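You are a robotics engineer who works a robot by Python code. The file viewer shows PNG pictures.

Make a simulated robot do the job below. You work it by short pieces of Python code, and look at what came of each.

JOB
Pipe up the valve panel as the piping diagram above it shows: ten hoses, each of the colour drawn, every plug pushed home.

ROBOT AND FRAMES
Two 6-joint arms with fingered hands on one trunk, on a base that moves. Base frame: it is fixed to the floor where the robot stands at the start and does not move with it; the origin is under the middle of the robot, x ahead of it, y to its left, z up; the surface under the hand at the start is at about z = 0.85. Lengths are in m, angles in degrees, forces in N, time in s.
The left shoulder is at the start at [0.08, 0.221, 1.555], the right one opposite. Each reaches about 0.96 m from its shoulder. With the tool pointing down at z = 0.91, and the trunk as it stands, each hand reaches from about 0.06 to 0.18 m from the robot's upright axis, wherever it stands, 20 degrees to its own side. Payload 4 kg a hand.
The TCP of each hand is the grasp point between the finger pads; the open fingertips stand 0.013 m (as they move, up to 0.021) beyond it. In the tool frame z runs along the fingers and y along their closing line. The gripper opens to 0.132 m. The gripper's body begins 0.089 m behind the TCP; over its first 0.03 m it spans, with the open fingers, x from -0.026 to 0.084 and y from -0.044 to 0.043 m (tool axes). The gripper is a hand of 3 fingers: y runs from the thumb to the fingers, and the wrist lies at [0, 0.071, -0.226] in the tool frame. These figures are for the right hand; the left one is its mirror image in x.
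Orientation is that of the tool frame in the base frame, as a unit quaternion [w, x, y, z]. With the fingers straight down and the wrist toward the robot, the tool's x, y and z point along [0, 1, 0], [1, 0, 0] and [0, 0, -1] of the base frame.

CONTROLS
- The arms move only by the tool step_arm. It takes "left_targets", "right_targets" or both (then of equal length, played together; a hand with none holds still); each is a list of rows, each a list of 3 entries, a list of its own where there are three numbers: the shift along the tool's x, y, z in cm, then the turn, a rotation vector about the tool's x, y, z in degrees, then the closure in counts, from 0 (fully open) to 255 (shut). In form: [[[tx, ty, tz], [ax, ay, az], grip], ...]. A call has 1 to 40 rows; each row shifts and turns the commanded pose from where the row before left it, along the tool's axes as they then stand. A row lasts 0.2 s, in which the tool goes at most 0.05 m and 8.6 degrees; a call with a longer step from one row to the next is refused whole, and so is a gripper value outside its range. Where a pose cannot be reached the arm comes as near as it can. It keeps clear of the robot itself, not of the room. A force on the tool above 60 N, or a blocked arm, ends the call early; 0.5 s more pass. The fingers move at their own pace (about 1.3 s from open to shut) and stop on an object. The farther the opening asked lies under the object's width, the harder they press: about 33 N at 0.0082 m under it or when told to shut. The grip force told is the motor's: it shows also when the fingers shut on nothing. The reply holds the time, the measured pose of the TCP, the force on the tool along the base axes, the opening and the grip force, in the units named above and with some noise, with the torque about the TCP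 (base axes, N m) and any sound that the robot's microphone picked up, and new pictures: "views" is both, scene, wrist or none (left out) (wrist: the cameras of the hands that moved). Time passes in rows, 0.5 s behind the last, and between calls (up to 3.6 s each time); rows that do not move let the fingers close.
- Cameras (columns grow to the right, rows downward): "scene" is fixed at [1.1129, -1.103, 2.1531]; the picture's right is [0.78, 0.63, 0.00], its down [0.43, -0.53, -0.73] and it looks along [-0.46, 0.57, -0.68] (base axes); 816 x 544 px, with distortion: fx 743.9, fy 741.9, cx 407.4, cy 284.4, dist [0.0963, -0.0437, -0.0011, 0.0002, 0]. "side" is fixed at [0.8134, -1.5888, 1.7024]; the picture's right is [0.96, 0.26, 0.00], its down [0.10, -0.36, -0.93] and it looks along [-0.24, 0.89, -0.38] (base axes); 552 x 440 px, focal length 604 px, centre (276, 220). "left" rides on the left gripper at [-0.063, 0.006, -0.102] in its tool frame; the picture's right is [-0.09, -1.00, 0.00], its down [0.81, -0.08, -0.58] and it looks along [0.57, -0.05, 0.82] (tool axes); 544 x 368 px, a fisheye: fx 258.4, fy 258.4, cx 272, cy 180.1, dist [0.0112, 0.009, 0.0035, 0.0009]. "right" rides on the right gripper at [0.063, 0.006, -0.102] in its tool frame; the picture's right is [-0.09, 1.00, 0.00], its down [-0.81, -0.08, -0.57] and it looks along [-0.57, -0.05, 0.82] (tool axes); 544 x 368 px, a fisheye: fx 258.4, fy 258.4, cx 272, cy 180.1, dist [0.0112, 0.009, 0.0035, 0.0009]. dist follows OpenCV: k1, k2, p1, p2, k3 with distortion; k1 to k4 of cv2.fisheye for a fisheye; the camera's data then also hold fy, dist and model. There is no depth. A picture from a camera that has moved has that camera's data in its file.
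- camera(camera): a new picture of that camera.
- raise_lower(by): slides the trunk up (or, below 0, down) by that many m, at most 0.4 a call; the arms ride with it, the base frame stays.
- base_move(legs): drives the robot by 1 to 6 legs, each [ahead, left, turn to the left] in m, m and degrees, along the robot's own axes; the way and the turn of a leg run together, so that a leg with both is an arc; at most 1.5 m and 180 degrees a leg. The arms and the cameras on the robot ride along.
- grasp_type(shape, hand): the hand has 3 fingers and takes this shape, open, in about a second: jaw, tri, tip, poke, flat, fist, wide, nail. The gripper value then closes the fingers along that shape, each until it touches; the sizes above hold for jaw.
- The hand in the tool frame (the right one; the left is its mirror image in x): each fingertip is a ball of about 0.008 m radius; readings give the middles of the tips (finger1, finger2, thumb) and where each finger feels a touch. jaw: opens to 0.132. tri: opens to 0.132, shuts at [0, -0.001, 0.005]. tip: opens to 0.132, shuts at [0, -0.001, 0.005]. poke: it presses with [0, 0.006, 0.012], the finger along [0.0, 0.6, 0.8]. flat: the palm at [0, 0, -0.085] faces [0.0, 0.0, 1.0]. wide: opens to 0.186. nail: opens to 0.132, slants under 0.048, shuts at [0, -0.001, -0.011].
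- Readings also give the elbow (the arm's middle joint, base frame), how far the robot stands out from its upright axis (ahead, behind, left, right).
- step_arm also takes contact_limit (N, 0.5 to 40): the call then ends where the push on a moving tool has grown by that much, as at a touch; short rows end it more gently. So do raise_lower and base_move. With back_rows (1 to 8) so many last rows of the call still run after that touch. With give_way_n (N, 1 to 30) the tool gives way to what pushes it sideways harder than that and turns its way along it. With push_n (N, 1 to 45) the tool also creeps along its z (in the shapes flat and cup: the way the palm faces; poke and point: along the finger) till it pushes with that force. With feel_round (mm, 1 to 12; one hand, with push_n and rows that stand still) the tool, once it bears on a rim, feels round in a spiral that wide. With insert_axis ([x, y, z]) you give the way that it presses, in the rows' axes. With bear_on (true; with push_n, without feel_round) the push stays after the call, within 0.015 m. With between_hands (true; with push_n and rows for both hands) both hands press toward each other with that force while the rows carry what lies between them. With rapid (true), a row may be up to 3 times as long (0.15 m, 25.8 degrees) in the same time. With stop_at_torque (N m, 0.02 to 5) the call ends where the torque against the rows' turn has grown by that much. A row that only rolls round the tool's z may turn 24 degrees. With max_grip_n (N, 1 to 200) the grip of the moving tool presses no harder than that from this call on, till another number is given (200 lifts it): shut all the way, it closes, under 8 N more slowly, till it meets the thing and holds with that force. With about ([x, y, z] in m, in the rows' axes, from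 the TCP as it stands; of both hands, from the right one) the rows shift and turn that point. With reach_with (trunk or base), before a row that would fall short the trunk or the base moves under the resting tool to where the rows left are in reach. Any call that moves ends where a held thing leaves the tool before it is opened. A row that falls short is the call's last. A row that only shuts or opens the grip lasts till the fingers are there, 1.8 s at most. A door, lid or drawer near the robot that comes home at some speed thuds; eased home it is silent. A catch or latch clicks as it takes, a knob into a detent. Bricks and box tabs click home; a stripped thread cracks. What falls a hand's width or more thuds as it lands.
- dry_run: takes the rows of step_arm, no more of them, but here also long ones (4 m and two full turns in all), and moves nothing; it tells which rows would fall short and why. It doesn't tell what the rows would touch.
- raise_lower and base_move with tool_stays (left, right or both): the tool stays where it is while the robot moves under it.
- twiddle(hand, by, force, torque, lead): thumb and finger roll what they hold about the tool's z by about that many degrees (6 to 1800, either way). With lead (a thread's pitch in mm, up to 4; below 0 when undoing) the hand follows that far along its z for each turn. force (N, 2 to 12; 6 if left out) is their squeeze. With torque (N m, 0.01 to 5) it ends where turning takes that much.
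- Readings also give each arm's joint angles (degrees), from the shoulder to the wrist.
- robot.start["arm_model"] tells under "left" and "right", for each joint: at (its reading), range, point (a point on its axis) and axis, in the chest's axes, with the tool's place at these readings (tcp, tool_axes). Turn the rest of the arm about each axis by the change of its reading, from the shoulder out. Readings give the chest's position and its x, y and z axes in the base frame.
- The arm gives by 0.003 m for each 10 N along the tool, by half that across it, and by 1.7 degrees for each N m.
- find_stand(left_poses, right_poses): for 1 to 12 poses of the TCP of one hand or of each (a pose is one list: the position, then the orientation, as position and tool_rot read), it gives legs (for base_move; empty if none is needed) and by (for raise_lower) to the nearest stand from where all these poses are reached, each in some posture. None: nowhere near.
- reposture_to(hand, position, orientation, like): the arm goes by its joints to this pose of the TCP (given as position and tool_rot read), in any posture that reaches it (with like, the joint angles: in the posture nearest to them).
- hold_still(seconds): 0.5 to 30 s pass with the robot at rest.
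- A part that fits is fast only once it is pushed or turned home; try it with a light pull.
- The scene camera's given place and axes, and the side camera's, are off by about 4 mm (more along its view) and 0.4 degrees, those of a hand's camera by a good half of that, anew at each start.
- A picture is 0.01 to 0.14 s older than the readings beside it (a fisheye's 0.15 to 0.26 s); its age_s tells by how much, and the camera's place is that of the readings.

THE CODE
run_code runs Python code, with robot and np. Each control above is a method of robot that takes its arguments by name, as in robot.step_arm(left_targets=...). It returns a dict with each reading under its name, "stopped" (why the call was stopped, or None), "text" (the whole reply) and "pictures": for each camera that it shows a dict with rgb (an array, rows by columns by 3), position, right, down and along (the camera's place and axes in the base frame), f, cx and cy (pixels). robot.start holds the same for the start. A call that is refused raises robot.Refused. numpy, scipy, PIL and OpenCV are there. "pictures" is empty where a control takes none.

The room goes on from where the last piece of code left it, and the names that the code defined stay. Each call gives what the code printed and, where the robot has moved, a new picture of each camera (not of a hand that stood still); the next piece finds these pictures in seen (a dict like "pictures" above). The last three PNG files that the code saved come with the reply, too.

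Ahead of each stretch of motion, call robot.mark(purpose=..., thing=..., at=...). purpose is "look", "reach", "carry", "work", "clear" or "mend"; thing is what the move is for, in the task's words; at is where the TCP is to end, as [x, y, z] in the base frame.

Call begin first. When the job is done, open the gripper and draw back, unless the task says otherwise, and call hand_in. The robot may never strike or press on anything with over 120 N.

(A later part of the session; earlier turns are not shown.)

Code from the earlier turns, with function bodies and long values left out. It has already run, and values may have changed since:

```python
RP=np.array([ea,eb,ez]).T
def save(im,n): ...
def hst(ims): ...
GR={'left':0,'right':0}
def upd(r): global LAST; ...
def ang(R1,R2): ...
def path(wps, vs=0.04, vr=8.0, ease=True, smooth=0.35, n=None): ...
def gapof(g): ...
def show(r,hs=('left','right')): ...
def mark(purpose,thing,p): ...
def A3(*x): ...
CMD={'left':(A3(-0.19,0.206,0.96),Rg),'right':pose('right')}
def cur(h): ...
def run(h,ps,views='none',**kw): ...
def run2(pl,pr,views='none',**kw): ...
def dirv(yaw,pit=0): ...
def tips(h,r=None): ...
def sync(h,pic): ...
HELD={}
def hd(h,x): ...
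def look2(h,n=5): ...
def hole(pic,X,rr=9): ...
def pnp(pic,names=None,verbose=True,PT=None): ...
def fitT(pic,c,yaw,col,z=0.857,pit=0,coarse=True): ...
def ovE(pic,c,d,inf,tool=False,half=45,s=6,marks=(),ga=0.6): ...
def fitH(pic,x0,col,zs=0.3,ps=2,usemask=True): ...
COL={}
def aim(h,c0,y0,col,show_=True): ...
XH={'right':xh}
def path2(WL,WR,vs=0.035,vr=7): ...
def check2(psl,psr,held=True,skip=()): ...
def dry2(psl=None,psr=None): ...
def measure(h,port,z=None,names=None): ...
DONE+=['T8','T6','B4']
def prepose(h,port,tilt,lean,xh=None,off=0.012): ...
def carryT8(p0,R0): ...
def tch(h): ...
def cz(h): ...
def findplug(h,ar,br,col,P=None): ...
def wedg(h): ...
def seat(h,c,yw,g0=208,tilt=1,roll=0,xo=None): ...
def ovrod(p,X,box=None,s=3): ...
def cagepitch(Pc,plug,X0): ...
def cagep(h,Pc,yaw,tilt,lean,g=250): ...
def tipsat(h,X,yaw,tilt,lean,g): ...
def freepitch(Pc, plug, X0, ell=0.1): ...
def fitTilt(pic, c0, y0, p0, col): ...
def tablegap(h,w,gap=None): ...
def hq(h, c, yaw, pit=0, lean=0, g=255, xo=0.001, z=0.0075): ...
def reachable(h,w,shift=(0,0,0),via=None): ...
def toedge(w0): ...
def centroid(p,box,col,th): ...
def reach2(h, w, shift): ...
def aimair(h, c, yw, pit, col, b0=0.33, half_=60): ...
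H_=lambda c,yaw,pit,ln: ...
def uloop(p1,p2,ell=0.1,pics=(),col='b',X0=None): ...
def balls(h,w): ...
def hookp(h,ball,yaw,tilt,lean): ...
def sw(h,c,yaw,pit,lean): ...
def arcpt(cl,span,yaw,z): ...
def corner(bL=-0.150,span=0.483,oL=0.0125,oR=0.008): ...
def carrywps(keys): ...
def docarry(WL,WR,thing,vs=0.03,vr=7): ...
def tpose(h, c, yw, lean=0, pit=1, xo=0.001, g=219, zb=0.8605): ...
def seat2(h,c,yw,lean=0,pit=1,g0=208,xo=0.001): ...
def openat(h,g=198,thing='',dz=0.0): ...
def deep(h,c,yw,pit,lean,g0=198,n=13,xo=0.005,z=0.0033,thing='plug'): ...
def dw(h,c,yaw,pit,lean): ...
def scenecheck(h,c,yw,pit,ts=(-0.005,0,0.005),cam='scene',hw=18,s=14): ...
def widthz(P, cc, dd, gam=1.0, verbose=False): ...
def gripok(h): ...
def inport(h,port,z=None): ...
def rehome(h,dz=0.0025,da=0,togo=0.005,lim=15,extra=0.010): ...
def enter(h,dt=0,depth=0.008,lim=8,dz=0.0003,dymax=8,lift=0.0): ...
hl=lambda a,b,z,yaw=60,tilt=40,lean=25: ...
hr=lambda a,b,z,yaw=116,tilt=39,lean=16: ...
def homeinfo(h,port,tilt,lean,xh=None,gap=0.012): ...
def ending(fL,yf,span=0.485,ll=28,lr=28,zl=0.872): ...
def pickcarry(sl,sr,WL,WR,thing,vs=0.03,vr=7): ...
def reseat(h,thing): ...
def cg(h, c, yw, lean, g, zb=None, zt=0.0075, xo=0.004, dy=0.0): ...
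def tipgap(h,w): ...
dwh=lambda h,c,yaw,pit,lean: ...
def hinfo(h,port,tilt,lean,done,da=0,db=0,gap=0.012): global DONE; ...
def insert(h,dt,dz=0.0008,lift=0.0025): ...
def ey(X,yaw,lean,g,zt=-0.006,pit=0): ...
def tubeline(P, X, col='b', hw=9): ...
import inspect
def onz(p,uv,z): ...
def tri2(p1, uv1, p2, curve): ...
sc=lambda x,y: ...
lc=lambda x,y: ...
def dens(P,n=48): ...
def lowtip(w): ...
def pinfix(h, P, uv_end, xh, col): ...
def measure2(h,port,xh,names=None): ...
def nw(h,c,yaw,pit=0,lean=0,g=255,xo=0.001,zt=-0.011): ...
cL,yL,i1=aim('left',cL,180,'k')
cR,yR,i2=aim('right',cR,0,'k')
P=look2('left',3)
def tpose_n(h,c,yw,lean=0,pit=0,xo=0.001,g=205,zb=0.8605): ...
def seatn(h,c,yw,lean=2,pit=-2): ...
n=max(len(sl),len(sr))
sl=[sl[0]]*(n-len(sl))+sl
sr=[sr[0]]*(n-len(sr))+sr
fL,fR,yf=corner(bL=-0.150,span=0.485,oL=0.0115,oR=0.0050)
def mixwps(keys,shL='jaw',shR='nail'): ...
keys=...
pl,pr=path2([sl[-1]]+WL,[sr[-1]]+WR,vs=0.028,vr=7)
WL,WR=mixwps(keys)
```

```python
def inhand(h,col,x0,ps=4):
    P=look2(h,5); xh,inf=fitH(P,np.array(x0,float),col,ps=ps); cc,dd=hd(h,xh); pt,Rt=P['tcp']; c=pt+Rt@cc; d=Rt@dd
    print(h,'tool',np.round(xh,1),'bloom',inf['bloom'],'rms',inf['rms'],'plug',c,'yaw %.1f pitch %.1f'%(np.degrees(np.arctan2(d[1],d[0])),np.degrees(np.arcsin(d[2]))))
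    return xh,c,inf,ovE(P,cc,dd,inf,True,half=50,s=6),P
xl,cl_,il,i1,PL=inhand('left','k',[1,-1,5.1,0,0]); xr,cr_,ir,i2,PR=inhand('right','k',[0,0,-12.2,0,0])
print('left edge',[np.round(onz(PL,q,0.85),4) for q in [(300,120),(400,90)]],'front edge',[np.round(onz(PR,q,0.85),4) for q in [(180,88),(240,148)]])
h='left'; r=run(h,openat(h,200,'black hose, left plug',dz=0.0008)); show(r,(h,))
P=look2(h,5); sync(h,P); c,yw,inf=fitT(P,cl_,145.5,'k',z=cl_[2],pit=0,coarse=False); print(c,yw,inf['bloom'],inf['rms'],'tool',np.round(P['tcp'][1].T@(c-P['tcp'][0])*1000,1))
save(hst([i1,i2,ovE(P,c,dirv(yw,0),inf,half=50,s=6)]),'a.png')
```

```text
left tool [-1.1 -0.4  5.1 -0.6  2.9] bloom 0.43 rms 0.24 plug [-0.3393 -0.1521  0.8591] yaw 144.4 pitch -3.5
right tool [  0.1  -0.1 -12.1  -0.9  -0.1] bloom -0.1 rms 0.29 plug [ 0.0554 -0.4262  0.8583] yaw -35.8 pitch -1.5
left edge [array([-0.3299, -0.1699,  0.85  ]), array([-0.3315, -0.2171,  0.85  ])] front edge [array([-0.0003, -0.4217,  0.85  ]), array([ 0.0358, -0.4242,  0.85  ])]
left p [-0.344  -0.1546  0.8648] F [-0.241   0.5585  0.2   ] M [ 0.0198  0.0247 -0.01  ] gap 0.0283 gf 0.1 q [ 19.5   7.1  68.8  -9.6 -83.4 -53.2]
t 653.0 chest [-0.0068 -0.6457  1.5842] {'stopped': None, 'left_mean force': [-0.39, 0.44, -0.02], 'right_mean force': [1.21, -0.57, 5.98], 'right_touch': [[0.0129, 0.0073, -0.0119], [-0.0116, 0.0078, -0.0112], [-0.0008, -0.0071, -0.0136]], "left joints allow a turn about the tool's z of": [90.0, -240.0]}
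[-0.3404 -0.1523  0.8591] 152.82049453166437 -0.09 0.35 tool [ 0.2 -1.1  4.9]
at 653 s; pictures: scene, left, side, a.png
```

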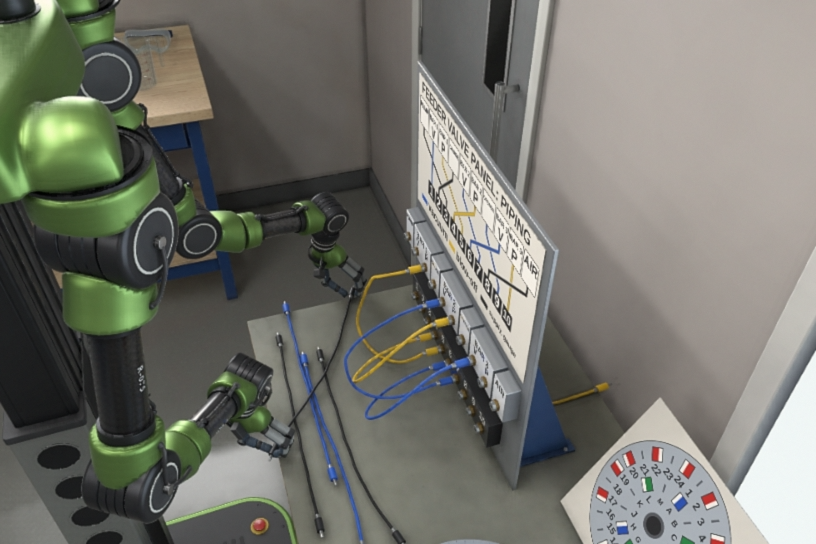

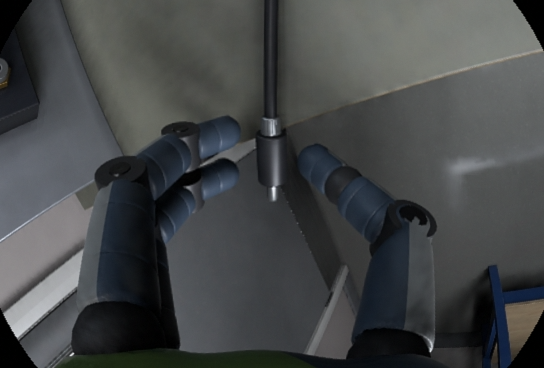

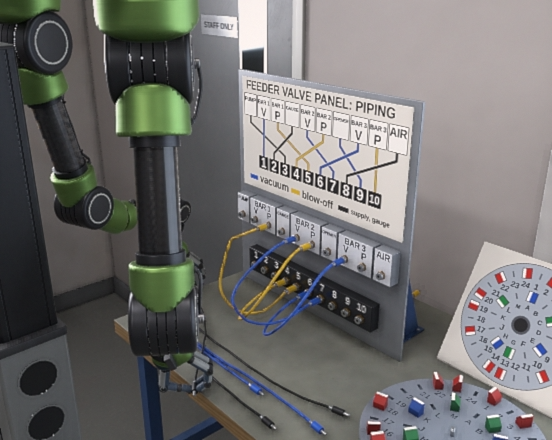

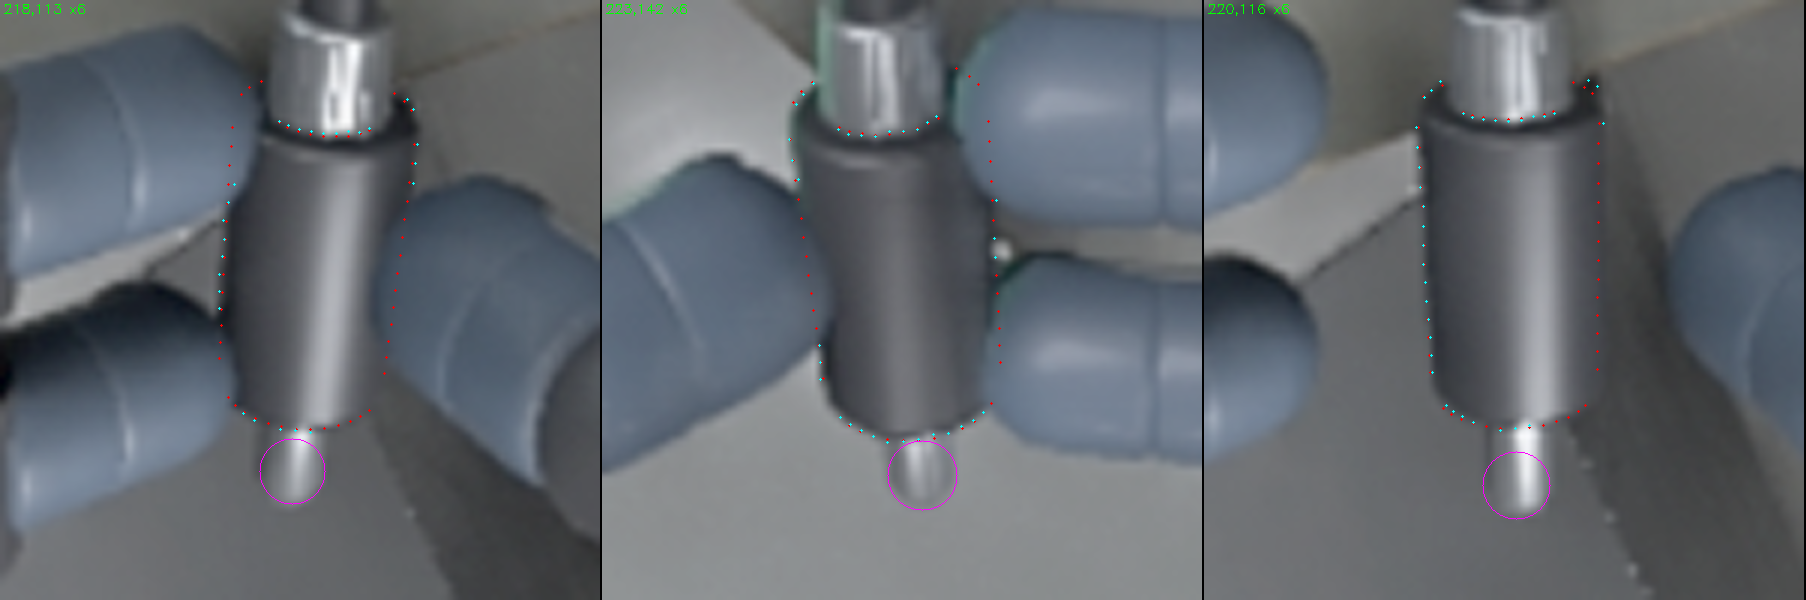

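```python
def regrip(h,c,yw,pit,lean,z=0.0028,xo=0.005,thing='plug',g0=200):
    w=hq(h,c,yw,pit,lean,g0+6,xo,z); print('tipgap',tipgap(h,w),tipgap(h,(w[0],w[1],232)),'move',np.round((w[0]-CMD[h][0])*1000,1),round(ang(w[1],CMD[h][1]),1))
    ps=path([cur(h),w],vs=0.005,vr=6,ease=False)+[(w[0],w[1],g) for g in (214,228,255,255)]
    mark('reach',thing+': deep grip at the edge',w[0]); r=run(h,ps,max_grip_n=13); tch(h)
    print('cz %.1f wedge %.0f'%(cz(h),wedg(h)),'F',np.round(np.array(r[h+'_contact_force'])@RP,1)); return r
r=regrip('left',c+A3(0,0,0.0003),149.5,0,30,z=0.0029,thing='black hose, left plug')
xl,cl_,il,i1,PL=inhand('left','k',[5,0,min(cz('left'),6),0,0]); save(i1,'a.png')
```

```text
tipgap [19.2 18.2 13.9] [17.4 14.9 11.2] move [ 4.7 -1.9 -1.5] 4.8
left gap 11.7 gf 13.0 tips [[11.8, 4.7], [12.9, 4.8], [-12.2, 2.3]] d [[1.6, -5.5, 2.2], [-1.2, -5.2, 2.5], [1.2, 6.2, 2.6]]  
cz 6.0 wedge 23 F [-0.4 -0.4  0.3]
left tool [ 6.5  0.6  6.  -5.6 -2.7] bloom 0.42 rms 0.3 plug [-0.3395 -0.1484  0.8575] yaw 155.9 pitch -0.5
at 657 s; pictures: scene, left, side, a.png
```

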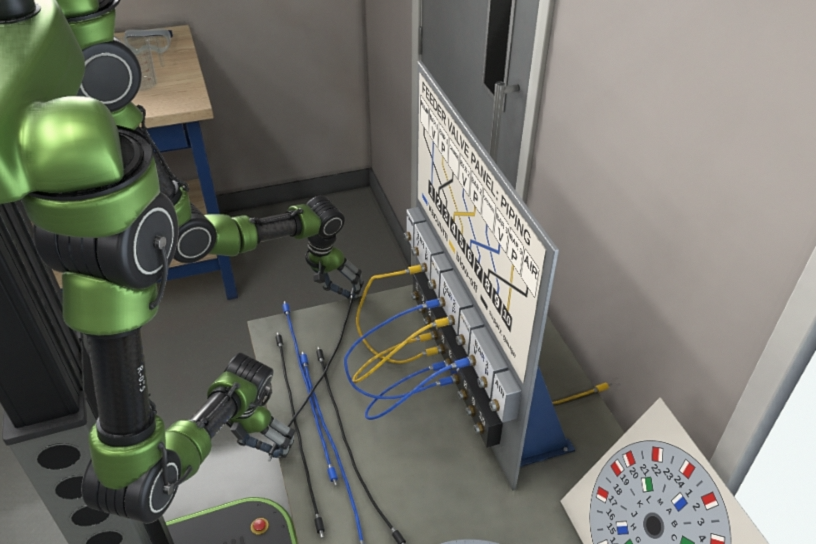

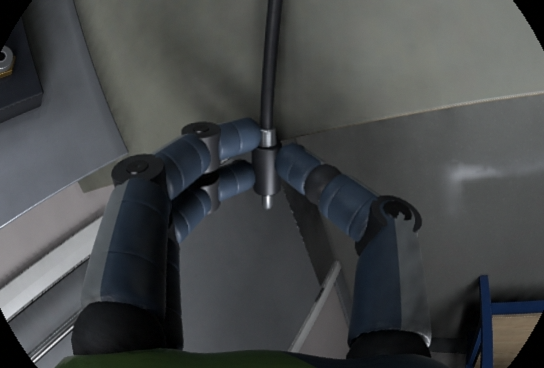

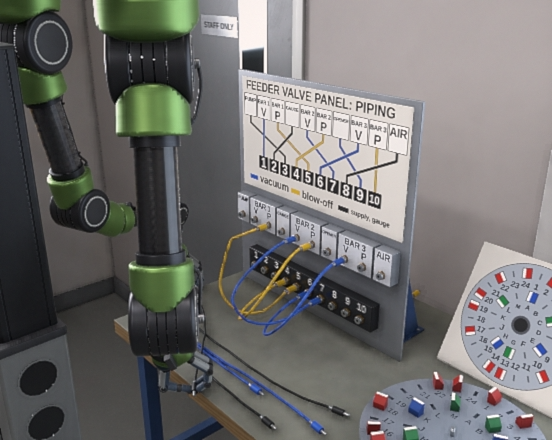

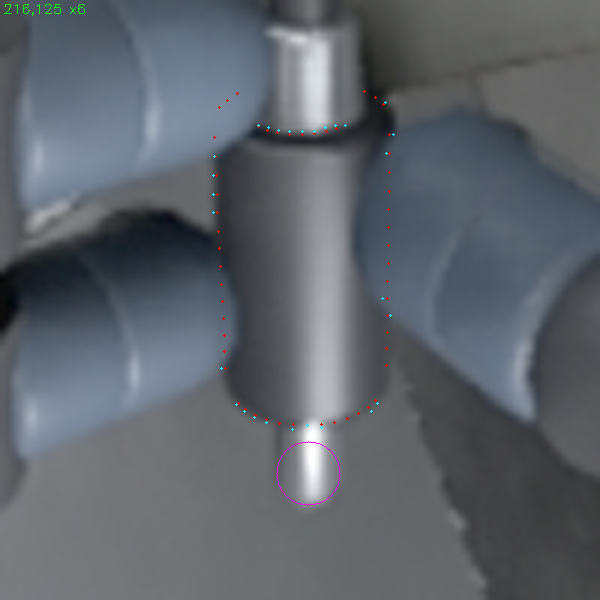

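```python
h='left'; sync(h,PL); p0,R0=CMD[h]
mark('reach','black hose, left plug: deeper grip',p0); r=run(h,[(p0,R0,216),(p0,R0,206),(p0,R0,206)])
P=look2(h,5); sync(h,P); c,yw,inf=fitT(P,cl_,155,'k',z=cl_[2],pit=0,coarse=False); print(c,yw,inf['bloom'],inf['rms'],'tool',np.round(P['tcp'][1].T@(c-P['tcp'][0])*1000,1)); i0=ovE(P,c,dirv(yw,0),inf,half=50,s=6)
if np.linalg.norm(c-cl_)<0.004:
    r=regrip(h,c,148,0,30,z=0.0026,xo=0.0045,thing='black hose, left plug')
    xl,cl_,il,i1,PL=inhand('left','k',[5,0,min(cz('left'),6),0,0]); save(hst([i0,i1]),'a.png')
else: save(i0,'a.png')
```

```text
[-0.3402 -0.1496  0.8575] 155.04663261868004 0.25 0.32 tool [ 6.7 -0.8  4.7]
tipgap [17.  16.  14.4] [15.4 12.7 11.4] move [-1.3  2.  -1.7] 1.6
left gap 14.0 gf 12.5 tips [[12.8, 4.1], [12.1, 3.4], [-13.0, 2.3]] d [[3.8, -3.5, 0.3], [-0.5, -4.7, 0.5], [0.8, 7.1, -0.4]]  
cz 3.0 wedge 1 F [0.4 1.1 0.2]
left tool [ 4.5  0.6  3.  -5.8 -2.6] bloom 0.46 rms 0.29 plug [-0.3393 -0.1494  0.859 ] yaw 154.4 pitch -0.8
at 660 s; pictures: scene, side, a.png
```

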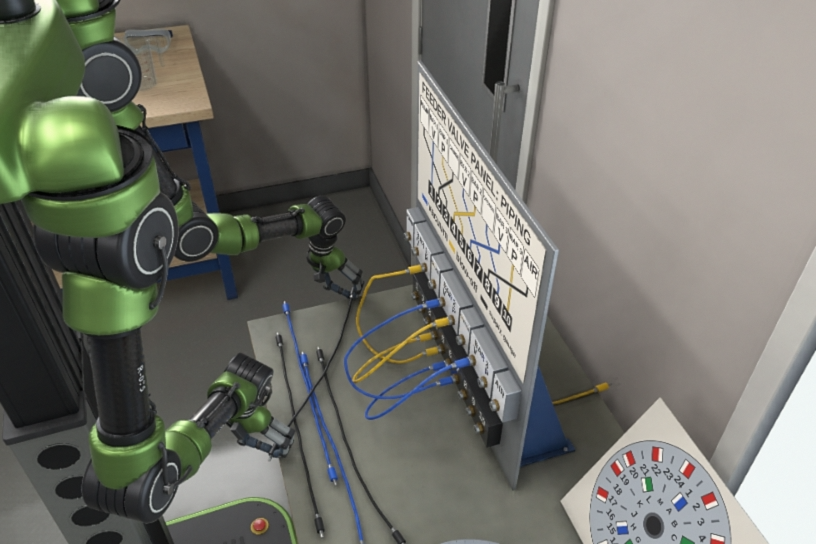

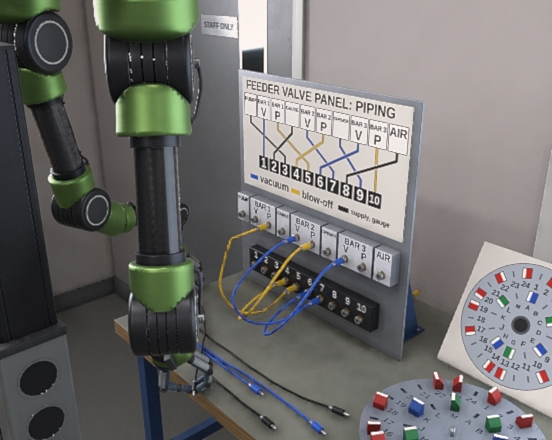

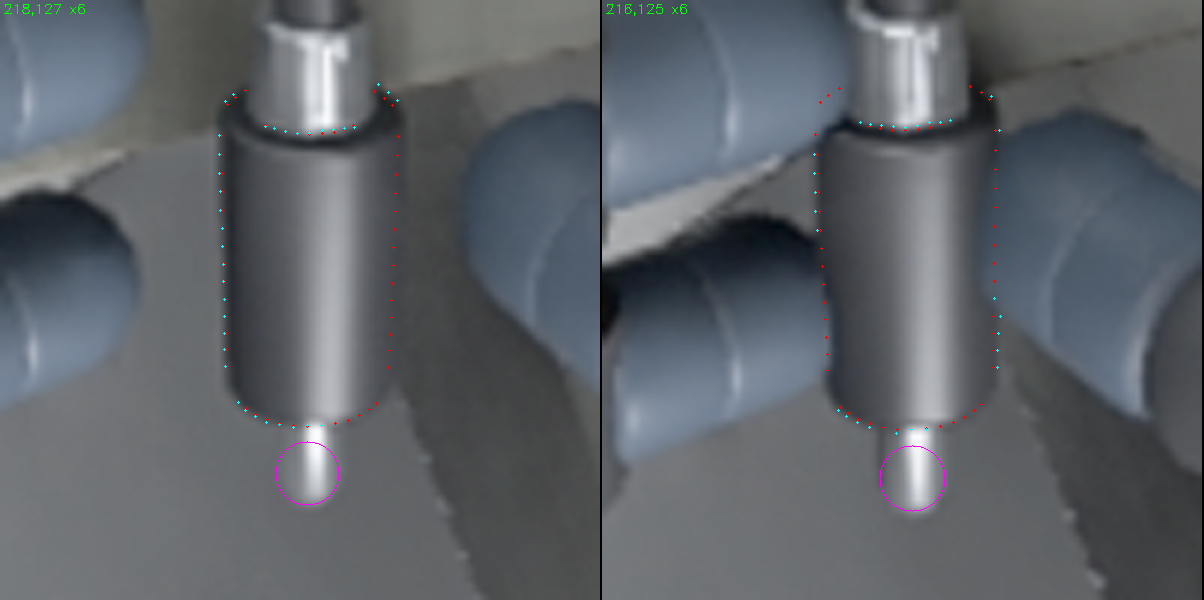

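```python
XH['left']=xl.copy(); HELD['left']=hd('left',xl)
h='right'; op=openat(h,196,'black hose, right plug',dz=0.0015); p,R,_=op[-1]
w=hq(h,cr_,-35.5,0,28,196,0.005,0.009)
r=run(h,op+path([op[-1],w],vs=0.008,ease=False)); r=upd(robot.grasp_type(shape='jaw',hand=h)); GR[h]=0
r=run(h,[(w[0],w[1],198)]); show(r,(h,))
P=look2(h,5); sync(h,P); c,yw,inf=fitT(P,cr_,-35.5,'k',z=0.8575,pit=0,coarse=True); print(c,yw,inf['bloom'],inf['rms'],'tool',np.round(P['tcp'][1].T@(c-P['tcp'][0])*1000,1)); save(ovE(P,c,dirv(yw,0),inf,half=60,s=6),'a.png')
```

```text
right p [ 0.0525 -0.4286  0.8687] F [-0.6799  0.8705 -0.4   ] M [-0.006  -0.0276  0.02  ] gap 0.0307 gf 0.1 q [-61.5 -22.7  97.9  12.  -73.7  94.5]
t 667.2 chest [-0.007  -0.6455  1.5842] {'stopped': None, 'left_mean force': [-0.02, 0.0, 0.1], 'left_touch': [[-0.0082, 0.0097, 0.004], [0.0113, 0.0079, 0.004], [0.0014, -0.006, 0.0032]], 'right_mean force': [-0.09, 0.02, -0.06], "right joints allow a turn about the tool's z of": [50.0, -70.0]}
[ 0.0556 -0.4269  0.8575] -42.52891556010259 -0.37 0.67 tool [-3.5 -1.9 11. ]
at 667 s; pictures: scene, right, side, a.png
```

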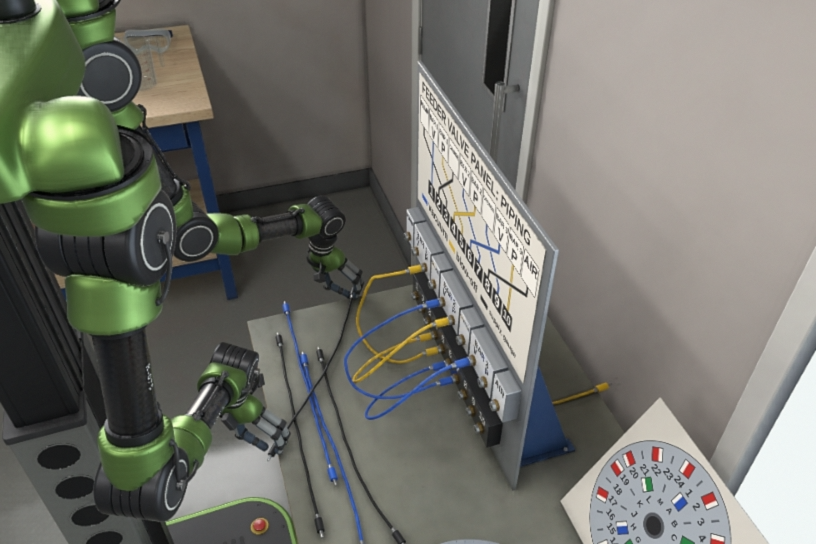

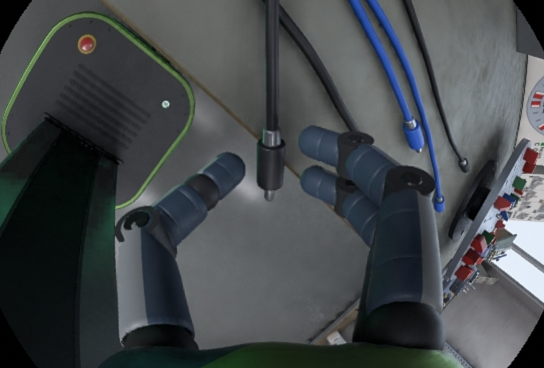

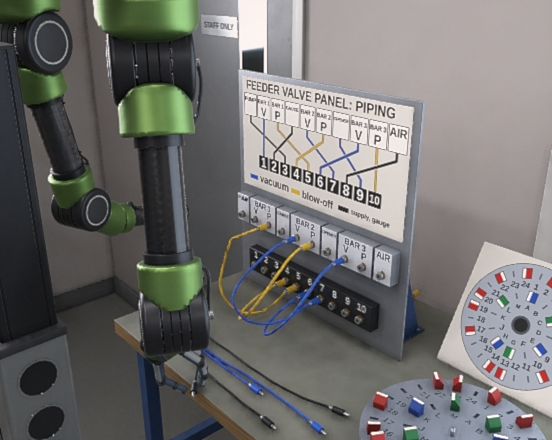

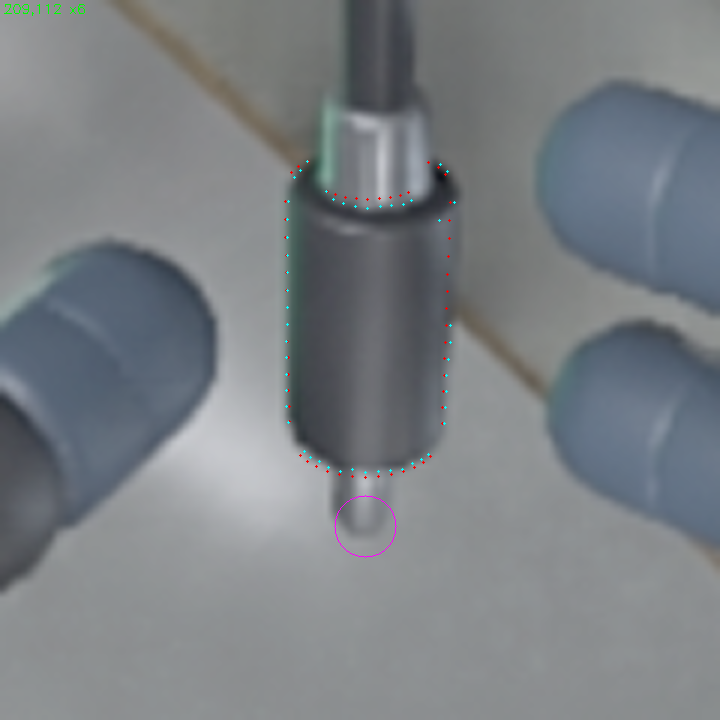

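```python
h='right'
res=[]
for pt in (0,-3,-6,-9,-12):
    c_,y_,inf=fitT(P,c,yw,'k',z=0.8570,pit=pt,coarse=False); res.append((inf['rms'],pt,c_,y_)); print(pt,c_,round(y_,1),inf['bloom'],inf['rms'])
_,pt,c,yw=min(res,key=lambda x:x[0])
r=regrip(h,c,yw+3,pt*0.7,28,z=0.0026,xo=0.005,thing='black hose, right plug')
xr,cr_,ir,i2,PR=inhand('right','k',[-5,0,min(cz('right'),6),0,0]); save(i2,'a.png')
```

```text
0 [ 0.056  -0.4269  0.857 ] -42.5 -0.28 0.65
-3 [ 0.0561 -0.4267  0.857 ] -41.5 0.07 0.43
-6 [ 0.056  -0.4266  0.857 ] -40.7 0.42 0.21
-9 [ 0.056  -0.4264  0.857 ] -39.9 0.79 0.3
-12 [ 0.056  -0.4262  0.857 ] -39.4 1.16 0.58
tipgap [16.  14.3 14.6] [12.9 11.2 10. ] move [ 1.3  3.8 -7.9] 4.5
right gap 13.7 gf 13.4 tips [[13.0, 4.9], [11.6, 3.8], [-12.9, 2.8]] d [[-4.7, -4.8, 0.3], [1.9, -5.3, 0.6], [-1.1, 6.2, 0.2]]  
cz 3.9 wedge 3 F [ 0.4 -0.   0. ]
right tool [-6.  -0.8  3.9 -5.4 -2.3] bloom 0.22 rms 0.27 plug [ 0.0585 -0.4268  0.8554] yaw -43.3 pitch -4.5
at 670 s; pictures: scene, right, side, a.png
```

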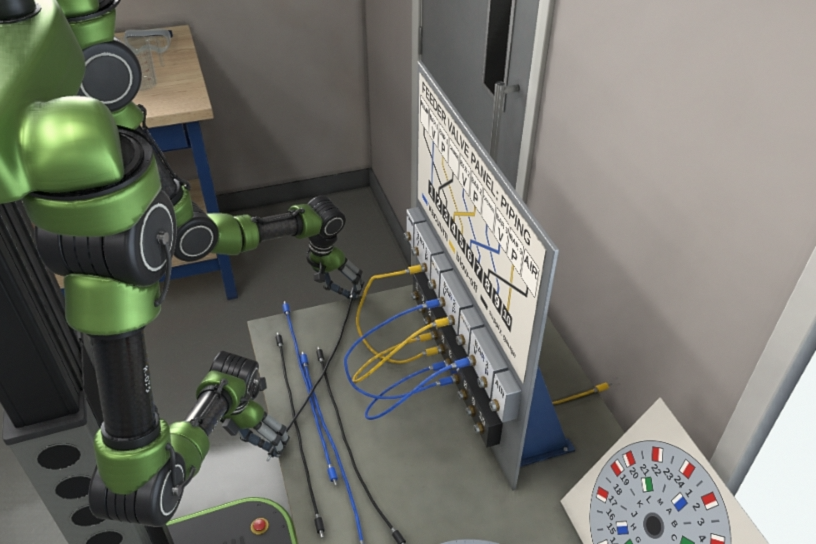

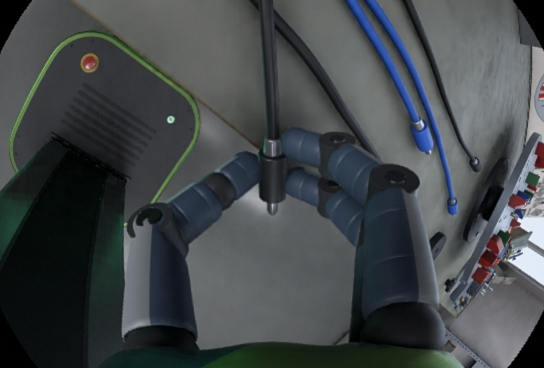

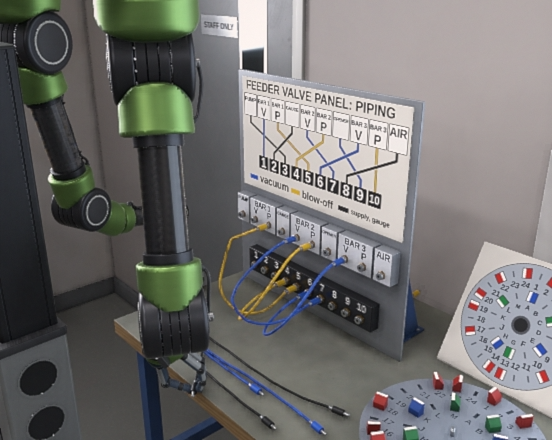

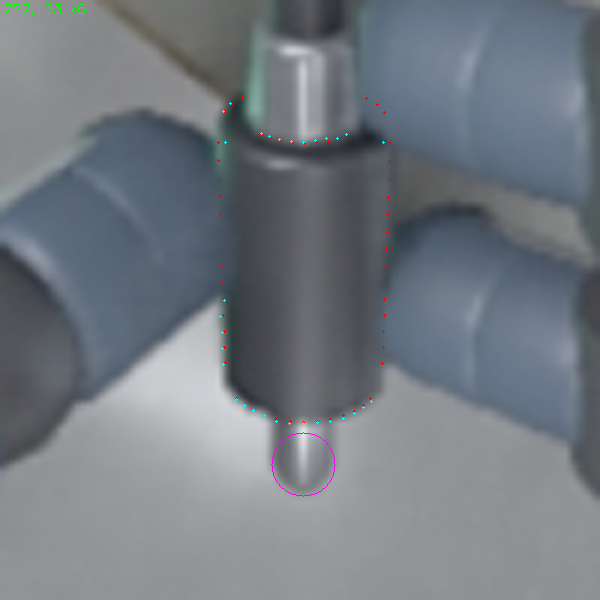

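```python
def czavg(n=3):
    o={'left':[],'right':[]}
    for i in range(n):
        upd(robot.hold_still(seconds=0.5))
        for h in o: o[h].append((cz(h),wedg(h)))
    for h in o: print(h,np.round(np.mean(o[h],0),1),np.round(o[h],1).tolist())
czavg(2)
XH['right']=xr.copy(); HELD['right']=hd('right',xr)
for da in (0.1,0.15,0.2,0.25):
    print(da,'T10',[hinfo('left','T10',0.5,ln,DONE+['B8'],da) for ln in (12,20)])
    print('    B8',[hinfo('right','B8',6.5,ln,DONE,da) for ln in (30,37)])
```

```text
left [3.5 2.8] [[3.2, 0.2], [3.8, 5.5]]
right [ 3.4 -4. ] [[3.6, -2.6], [3.3, -5.5]]
0.1 T10 [(11, 42, 0.0057, 'wrist', 'panel'), (12, 51, 0.006, 'wrist', 'panel')]
    B8 [(36, 61, -0.0025, 'hand', 'T8'), (40, 61, 0.0017, 'flange', 'T9')]
0.15 T10 [(7, 55, 0.0076, 'wrist', 'panel'), (9, 62, 0.0076, 'wrist', 'panel')]
    B8 [(37, 56, -0.0025, 'hand', 'T8'), (41, 57, 0.0017, 'flange', 'T9')]
0.2 T10 [(5, 65, 0.0094, 'wrist', 'panel'), (8, 70, 0.0087, 'finger', 'T9')]
    B8 [(39, 48, -0.0025, 'hand', 'T8'), (43, 50, 0.0017, 'flange', 'T9')]
0.25 T10 [(5, 72, 0.01, 'finger', 'topblk'), (7, 76, 0.0087, 'finger', 'T9')]
    B8 [(33, 35, -0.0025, 'hand', 'T8'), (38, 40, 0.0017, 'flange', 'T9')]
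at 671 s; pictures: scene, side
```

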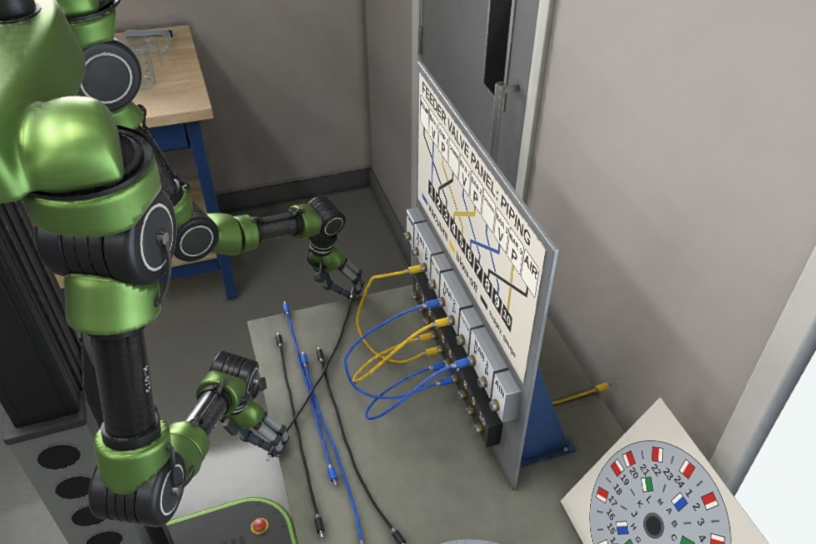

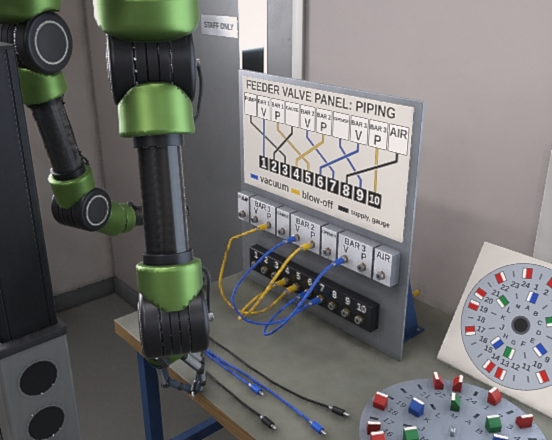

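```python
XH['left'][2]=3.3; XH['right'][2]=3.6
for h in XH: HELD[h]=hd(h,XH[h])
print([hinfo('right','B8',6.5,ln,DONE,0) for ln in (34,37,40,43)])
for ln in (37,42): print(homeinfo('right','B8',6.5,ln,XH['right']),homeinfo('right','B8',6.5,ln,XH['right'],0.024))
WL=[cur('left'),dw('left',(-0.333,-0.155,0.885),152,3,29),dw('left',(-0.285,-0.245,0.945),165,8,30),dw('left',(-0.215,-0.315,0.985),175,10,33),dw('left',(-0.15,-0.335,1.0),172,12,35),dw('left',(-0.11,-0.335,1.0),168,12,35),dw('left',(-0.09,-0.33,1.0),165,12,35)]
WR=[cur('right'),dw('right',(0.062,-0.422,0.89),-36,3,28),dw('right',(0.135,-0.385,0.935),0,8,28),dw('right',(0.185,-0.30,0.95),42,10,32),dw('right',(0.172,-0.205,0.943),75,9,38),dw('right',(0.128,-0.125,0.937),88,7,40),prepose('right','B8',6.5,40)]
pl,pr=path2(WL,WR,vs=0.028,vr=7); ol,orr=check2(pl,pr); print(len(pl),dry2(pl,pr)); print(np.round(orr['m']),np.round(ol['m']))
```

```text
[(38, 66, 0.0011, 'flange', 'T9'), (39, 66, 0.0017, 'flange', 'T9'), (40, 65, 0.0031, 'flange', 'T9'), (41, 64, 0.0034, 'flange', 'T9')]
(40, (0.0023, 'flange', 'T9'), (0.013, 'flange', 'h8')) (40, (0.0023, 'flange', 'T9'), (0.013, 'flange', 'h8'))
(42, (0.0043, 'flange', 'T9'), (0.02, 'tip', 'h5')) (42, (0.0043, 'flange', 'T9'), (0.016, 'tip', 'h5'))
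left n 28 ikerr 0.0000 margin 8.3@27 [ -48.  -23.  119.   -8. -107.   31.] maxstep 6 clear 0.079 hand-table@0 end [ -48.  -23.  119.   -8. -107.   31.]
right n 28 ikerr 0.0000 margin 16.5@8 [-37. -31. 115.  -0. -98.  34.] maxstep 12 clear 0.016 tip-B7@27 end [ -2.  11.  72.  -0. -75. -87.]
arms ((np.float64(0.109), 'wrist', 'elbow'), 27) loops (0.092, 'finger', 'h3', 8, array([-0.169, -0.184,  0.963])) (0.005, 'finger', 'h8', 22, array([ 0.134, -0.197,  1.004]))
span [0.483 0.467 0.45  0.434 0.42  0.396 0.367 0.344 0.323 0.321] max 0.483
left row max 2.2 cm 2.9 deg; right row max 2.6 cm 7.0 deg; 
dry: every row is in reach
28 True
[43. 35. 30. 27. 23. 21. 18. 17. 17. 17. 18. 20. 23. 25. 27. 29. 31. 32. 34. 34. 35. 35. 34. 34. 35. 37. 39. 40.] [32. 29. 26. 24. 22. 21. 20. 19. 18. 17. 17. 16. 15. 15. 14. 14. 13. 13. 12. 11. 11. 10. 10.  9.  9.  9.  8.  8.]
at 671 s; pictures: scene, side
```

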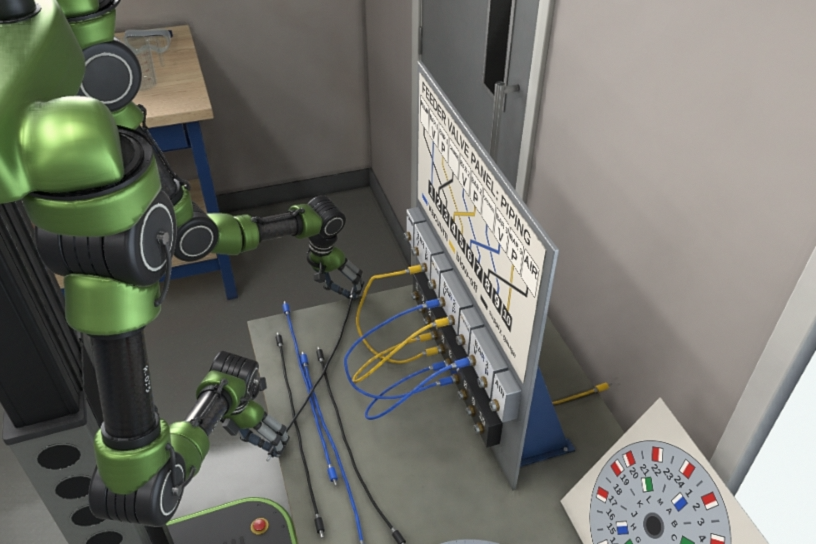

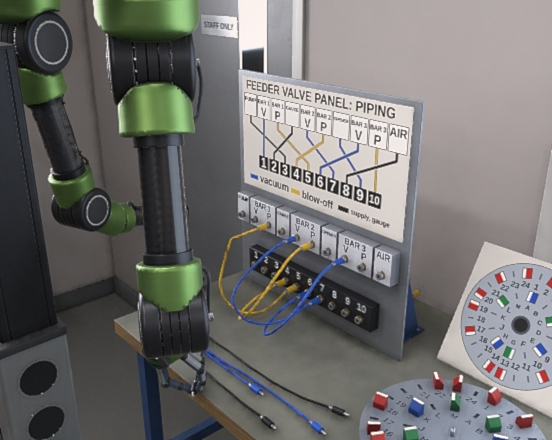

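```python
mark('carry','black hose, plug to port 8',pr[-1][0]); r=run2(pl,pr,views='wrist'); show(r); tch('left'); tch('right'); print([(round(cz(h),1),round(wedg(h))) for h in('left','right')])
```

```text
left p [-0.0858 -0.3341  1.0036] F [-0.2223 -0.0243 -1.1   ] M [0.0168 0.0108 0.02  ] gap 0.0135 gf 12.9 q [ -48.1  -23.8  119.9   -7.5 -106.7   31.5]
right p [ 0.1026 -0.0859  0.9327] F [-0.5174  0.6183 -0.2   ] M [0.0084 0.0054 0.    ] gap 0.0134 gf 13.1 q [ -2.   11.   72.9  -0.6 -75.6 -86.8]
t 677.0 chest [-0.007  -0.6447  1.585 ] {'stopped': None, 'left_touch': [[-0.008, 0.0092, 0.0038], [0.0112, 0.0066, 0.0044], [0.0013, -0.0056, 0.0029]], 'right_touch': [[0.0073, 0.0084, 0.0036], [-0.011, 0.0059, 0.0046], [-0.0011, -0.0066, 0.0028]], "left joints allow a turn about the tool's z of": [210.0, -120.0], "right joints allow a turn about the tool's z of": [280.0, -70.0]}
left gap 13.5 gf 12.9 tips [[12.7, 3.6], [12.2, 4.5], [-13.0, 2.3]] d [[3.2, -3.5, 0.2], [-0.7, -5.6, -0.1], [1.6, 7.4, 0.6]]  
right gap 13.4 gf 13.1 tips [[11.7, 5.2], [11.6, 3.8], [-12.9, 2.8]] d [[-4.9, -3.3, -1.6], [1.1, -5.7, 0.8], [-1.1, 6.3, 0.0]]  
[(3.5, 3), (3.4, -4)]
at 678 s; pictures: scene, right, left, side
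```

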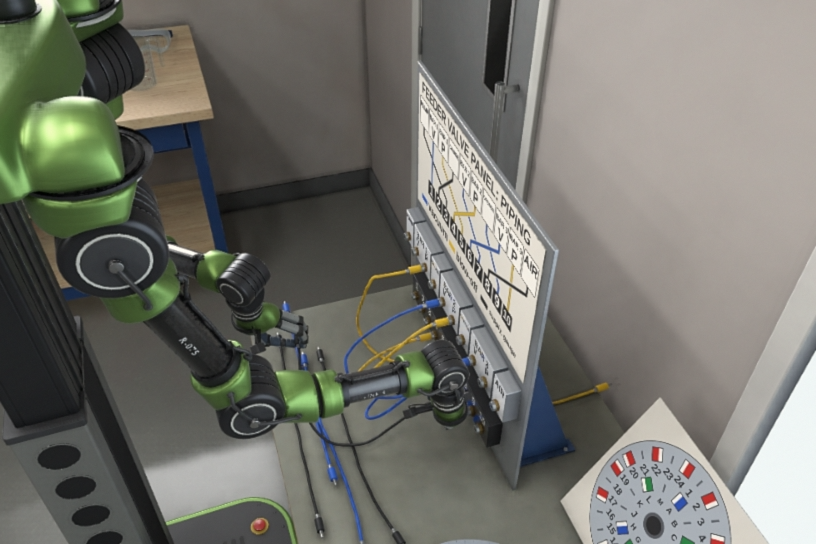

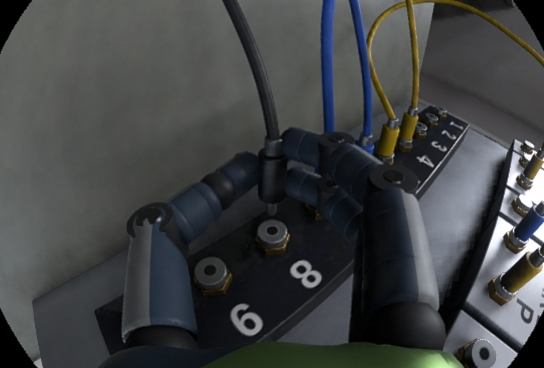

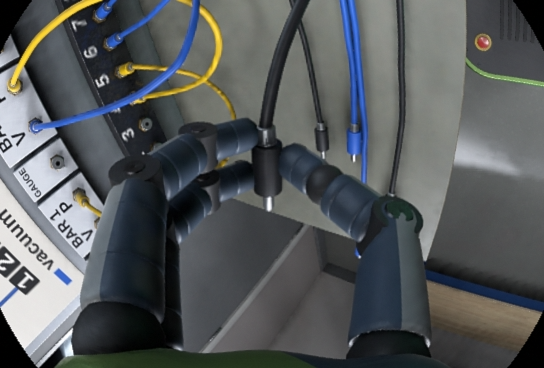

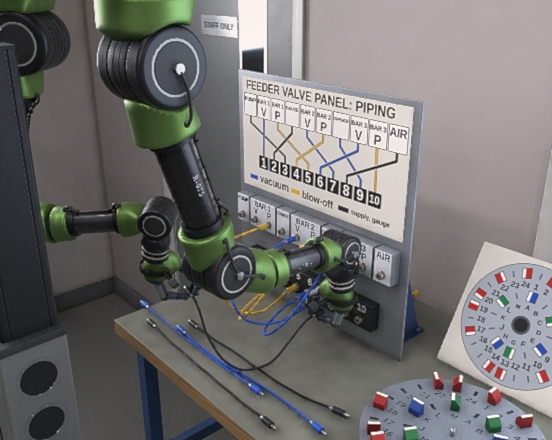

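```python
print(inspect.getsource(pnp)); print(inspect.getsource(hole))
e=measure('right','B8',z=3.5)
P=look2('right',9); cc,dd=hd('right',xr); save(hst([ovE(P,cc,dd,None,True,half=60,s=7,ga=0.45),ovE(P,*HELD['right'],None,True,half=60,s=7,ga=0.45)]),'b.png')
```

```text
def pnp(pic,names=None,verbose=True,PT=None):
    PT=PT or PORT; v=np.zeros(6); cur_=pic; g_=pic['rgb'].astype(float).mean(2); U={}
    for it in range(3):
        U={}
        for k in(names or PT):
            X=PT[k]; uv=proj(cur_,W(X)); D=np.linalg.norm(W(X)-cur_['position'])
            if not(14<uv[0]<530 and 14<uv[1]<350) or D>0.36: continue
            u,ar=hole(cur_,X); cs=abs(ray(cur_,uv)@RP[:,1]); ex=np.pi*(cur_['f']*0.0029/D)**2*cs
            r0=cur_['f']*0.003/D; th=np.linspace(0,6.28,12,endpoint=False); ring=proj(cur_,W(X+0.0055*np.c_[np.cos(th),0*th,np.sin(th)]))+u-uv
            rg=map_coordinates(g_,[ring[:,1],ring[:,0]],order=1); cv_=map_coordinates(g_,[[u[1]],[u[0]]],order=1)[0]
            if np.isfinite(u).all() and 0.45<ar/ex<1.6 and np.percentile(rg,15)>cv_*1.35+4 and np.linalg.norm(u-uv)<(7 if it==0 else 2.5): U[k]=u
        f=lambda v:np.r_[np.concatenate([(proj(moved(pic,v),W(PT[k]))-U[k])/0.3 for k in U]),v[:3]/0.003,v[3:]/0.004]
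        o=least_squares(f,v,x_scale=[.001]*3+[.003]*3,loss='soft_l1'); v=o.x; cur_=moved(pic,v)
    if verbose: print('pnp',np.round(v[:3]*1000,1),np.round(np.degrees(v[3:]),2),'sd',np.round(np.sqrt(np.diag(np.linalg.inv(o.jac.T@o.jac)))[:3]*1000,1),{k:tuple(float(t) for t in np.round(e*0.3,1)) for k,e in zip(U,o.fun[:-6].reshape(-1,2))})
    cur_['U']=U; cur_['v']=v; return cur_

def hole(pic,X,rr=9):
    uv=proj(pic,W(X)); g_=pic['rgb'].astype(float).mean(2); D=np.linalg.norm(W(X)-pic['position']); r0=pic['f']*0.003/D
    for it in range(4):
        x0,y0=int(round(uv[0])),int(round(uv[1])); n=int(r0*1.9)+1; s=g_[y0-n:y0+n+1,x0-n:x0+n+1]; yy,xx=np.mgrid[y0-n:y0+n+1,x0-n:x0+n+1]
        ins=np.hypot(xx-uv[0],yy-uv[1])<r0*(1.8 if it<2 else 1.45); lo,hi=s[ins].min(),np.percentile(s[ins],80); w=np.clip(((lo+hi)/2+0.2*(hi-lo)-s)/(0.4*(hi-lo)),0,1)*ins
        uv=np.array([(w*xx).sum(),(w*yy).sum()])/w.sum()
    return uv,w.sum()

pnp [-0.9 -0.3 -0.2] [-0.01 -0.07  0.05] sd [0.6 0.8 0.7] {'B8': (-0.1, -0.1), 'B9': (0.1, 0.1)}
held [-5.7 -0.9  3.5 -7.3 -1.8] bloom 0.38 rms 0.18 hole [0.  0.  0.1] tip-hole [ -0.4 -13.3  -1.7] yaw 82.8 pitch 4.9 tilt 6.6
at 678 s; pictures: a.png, b.png
```

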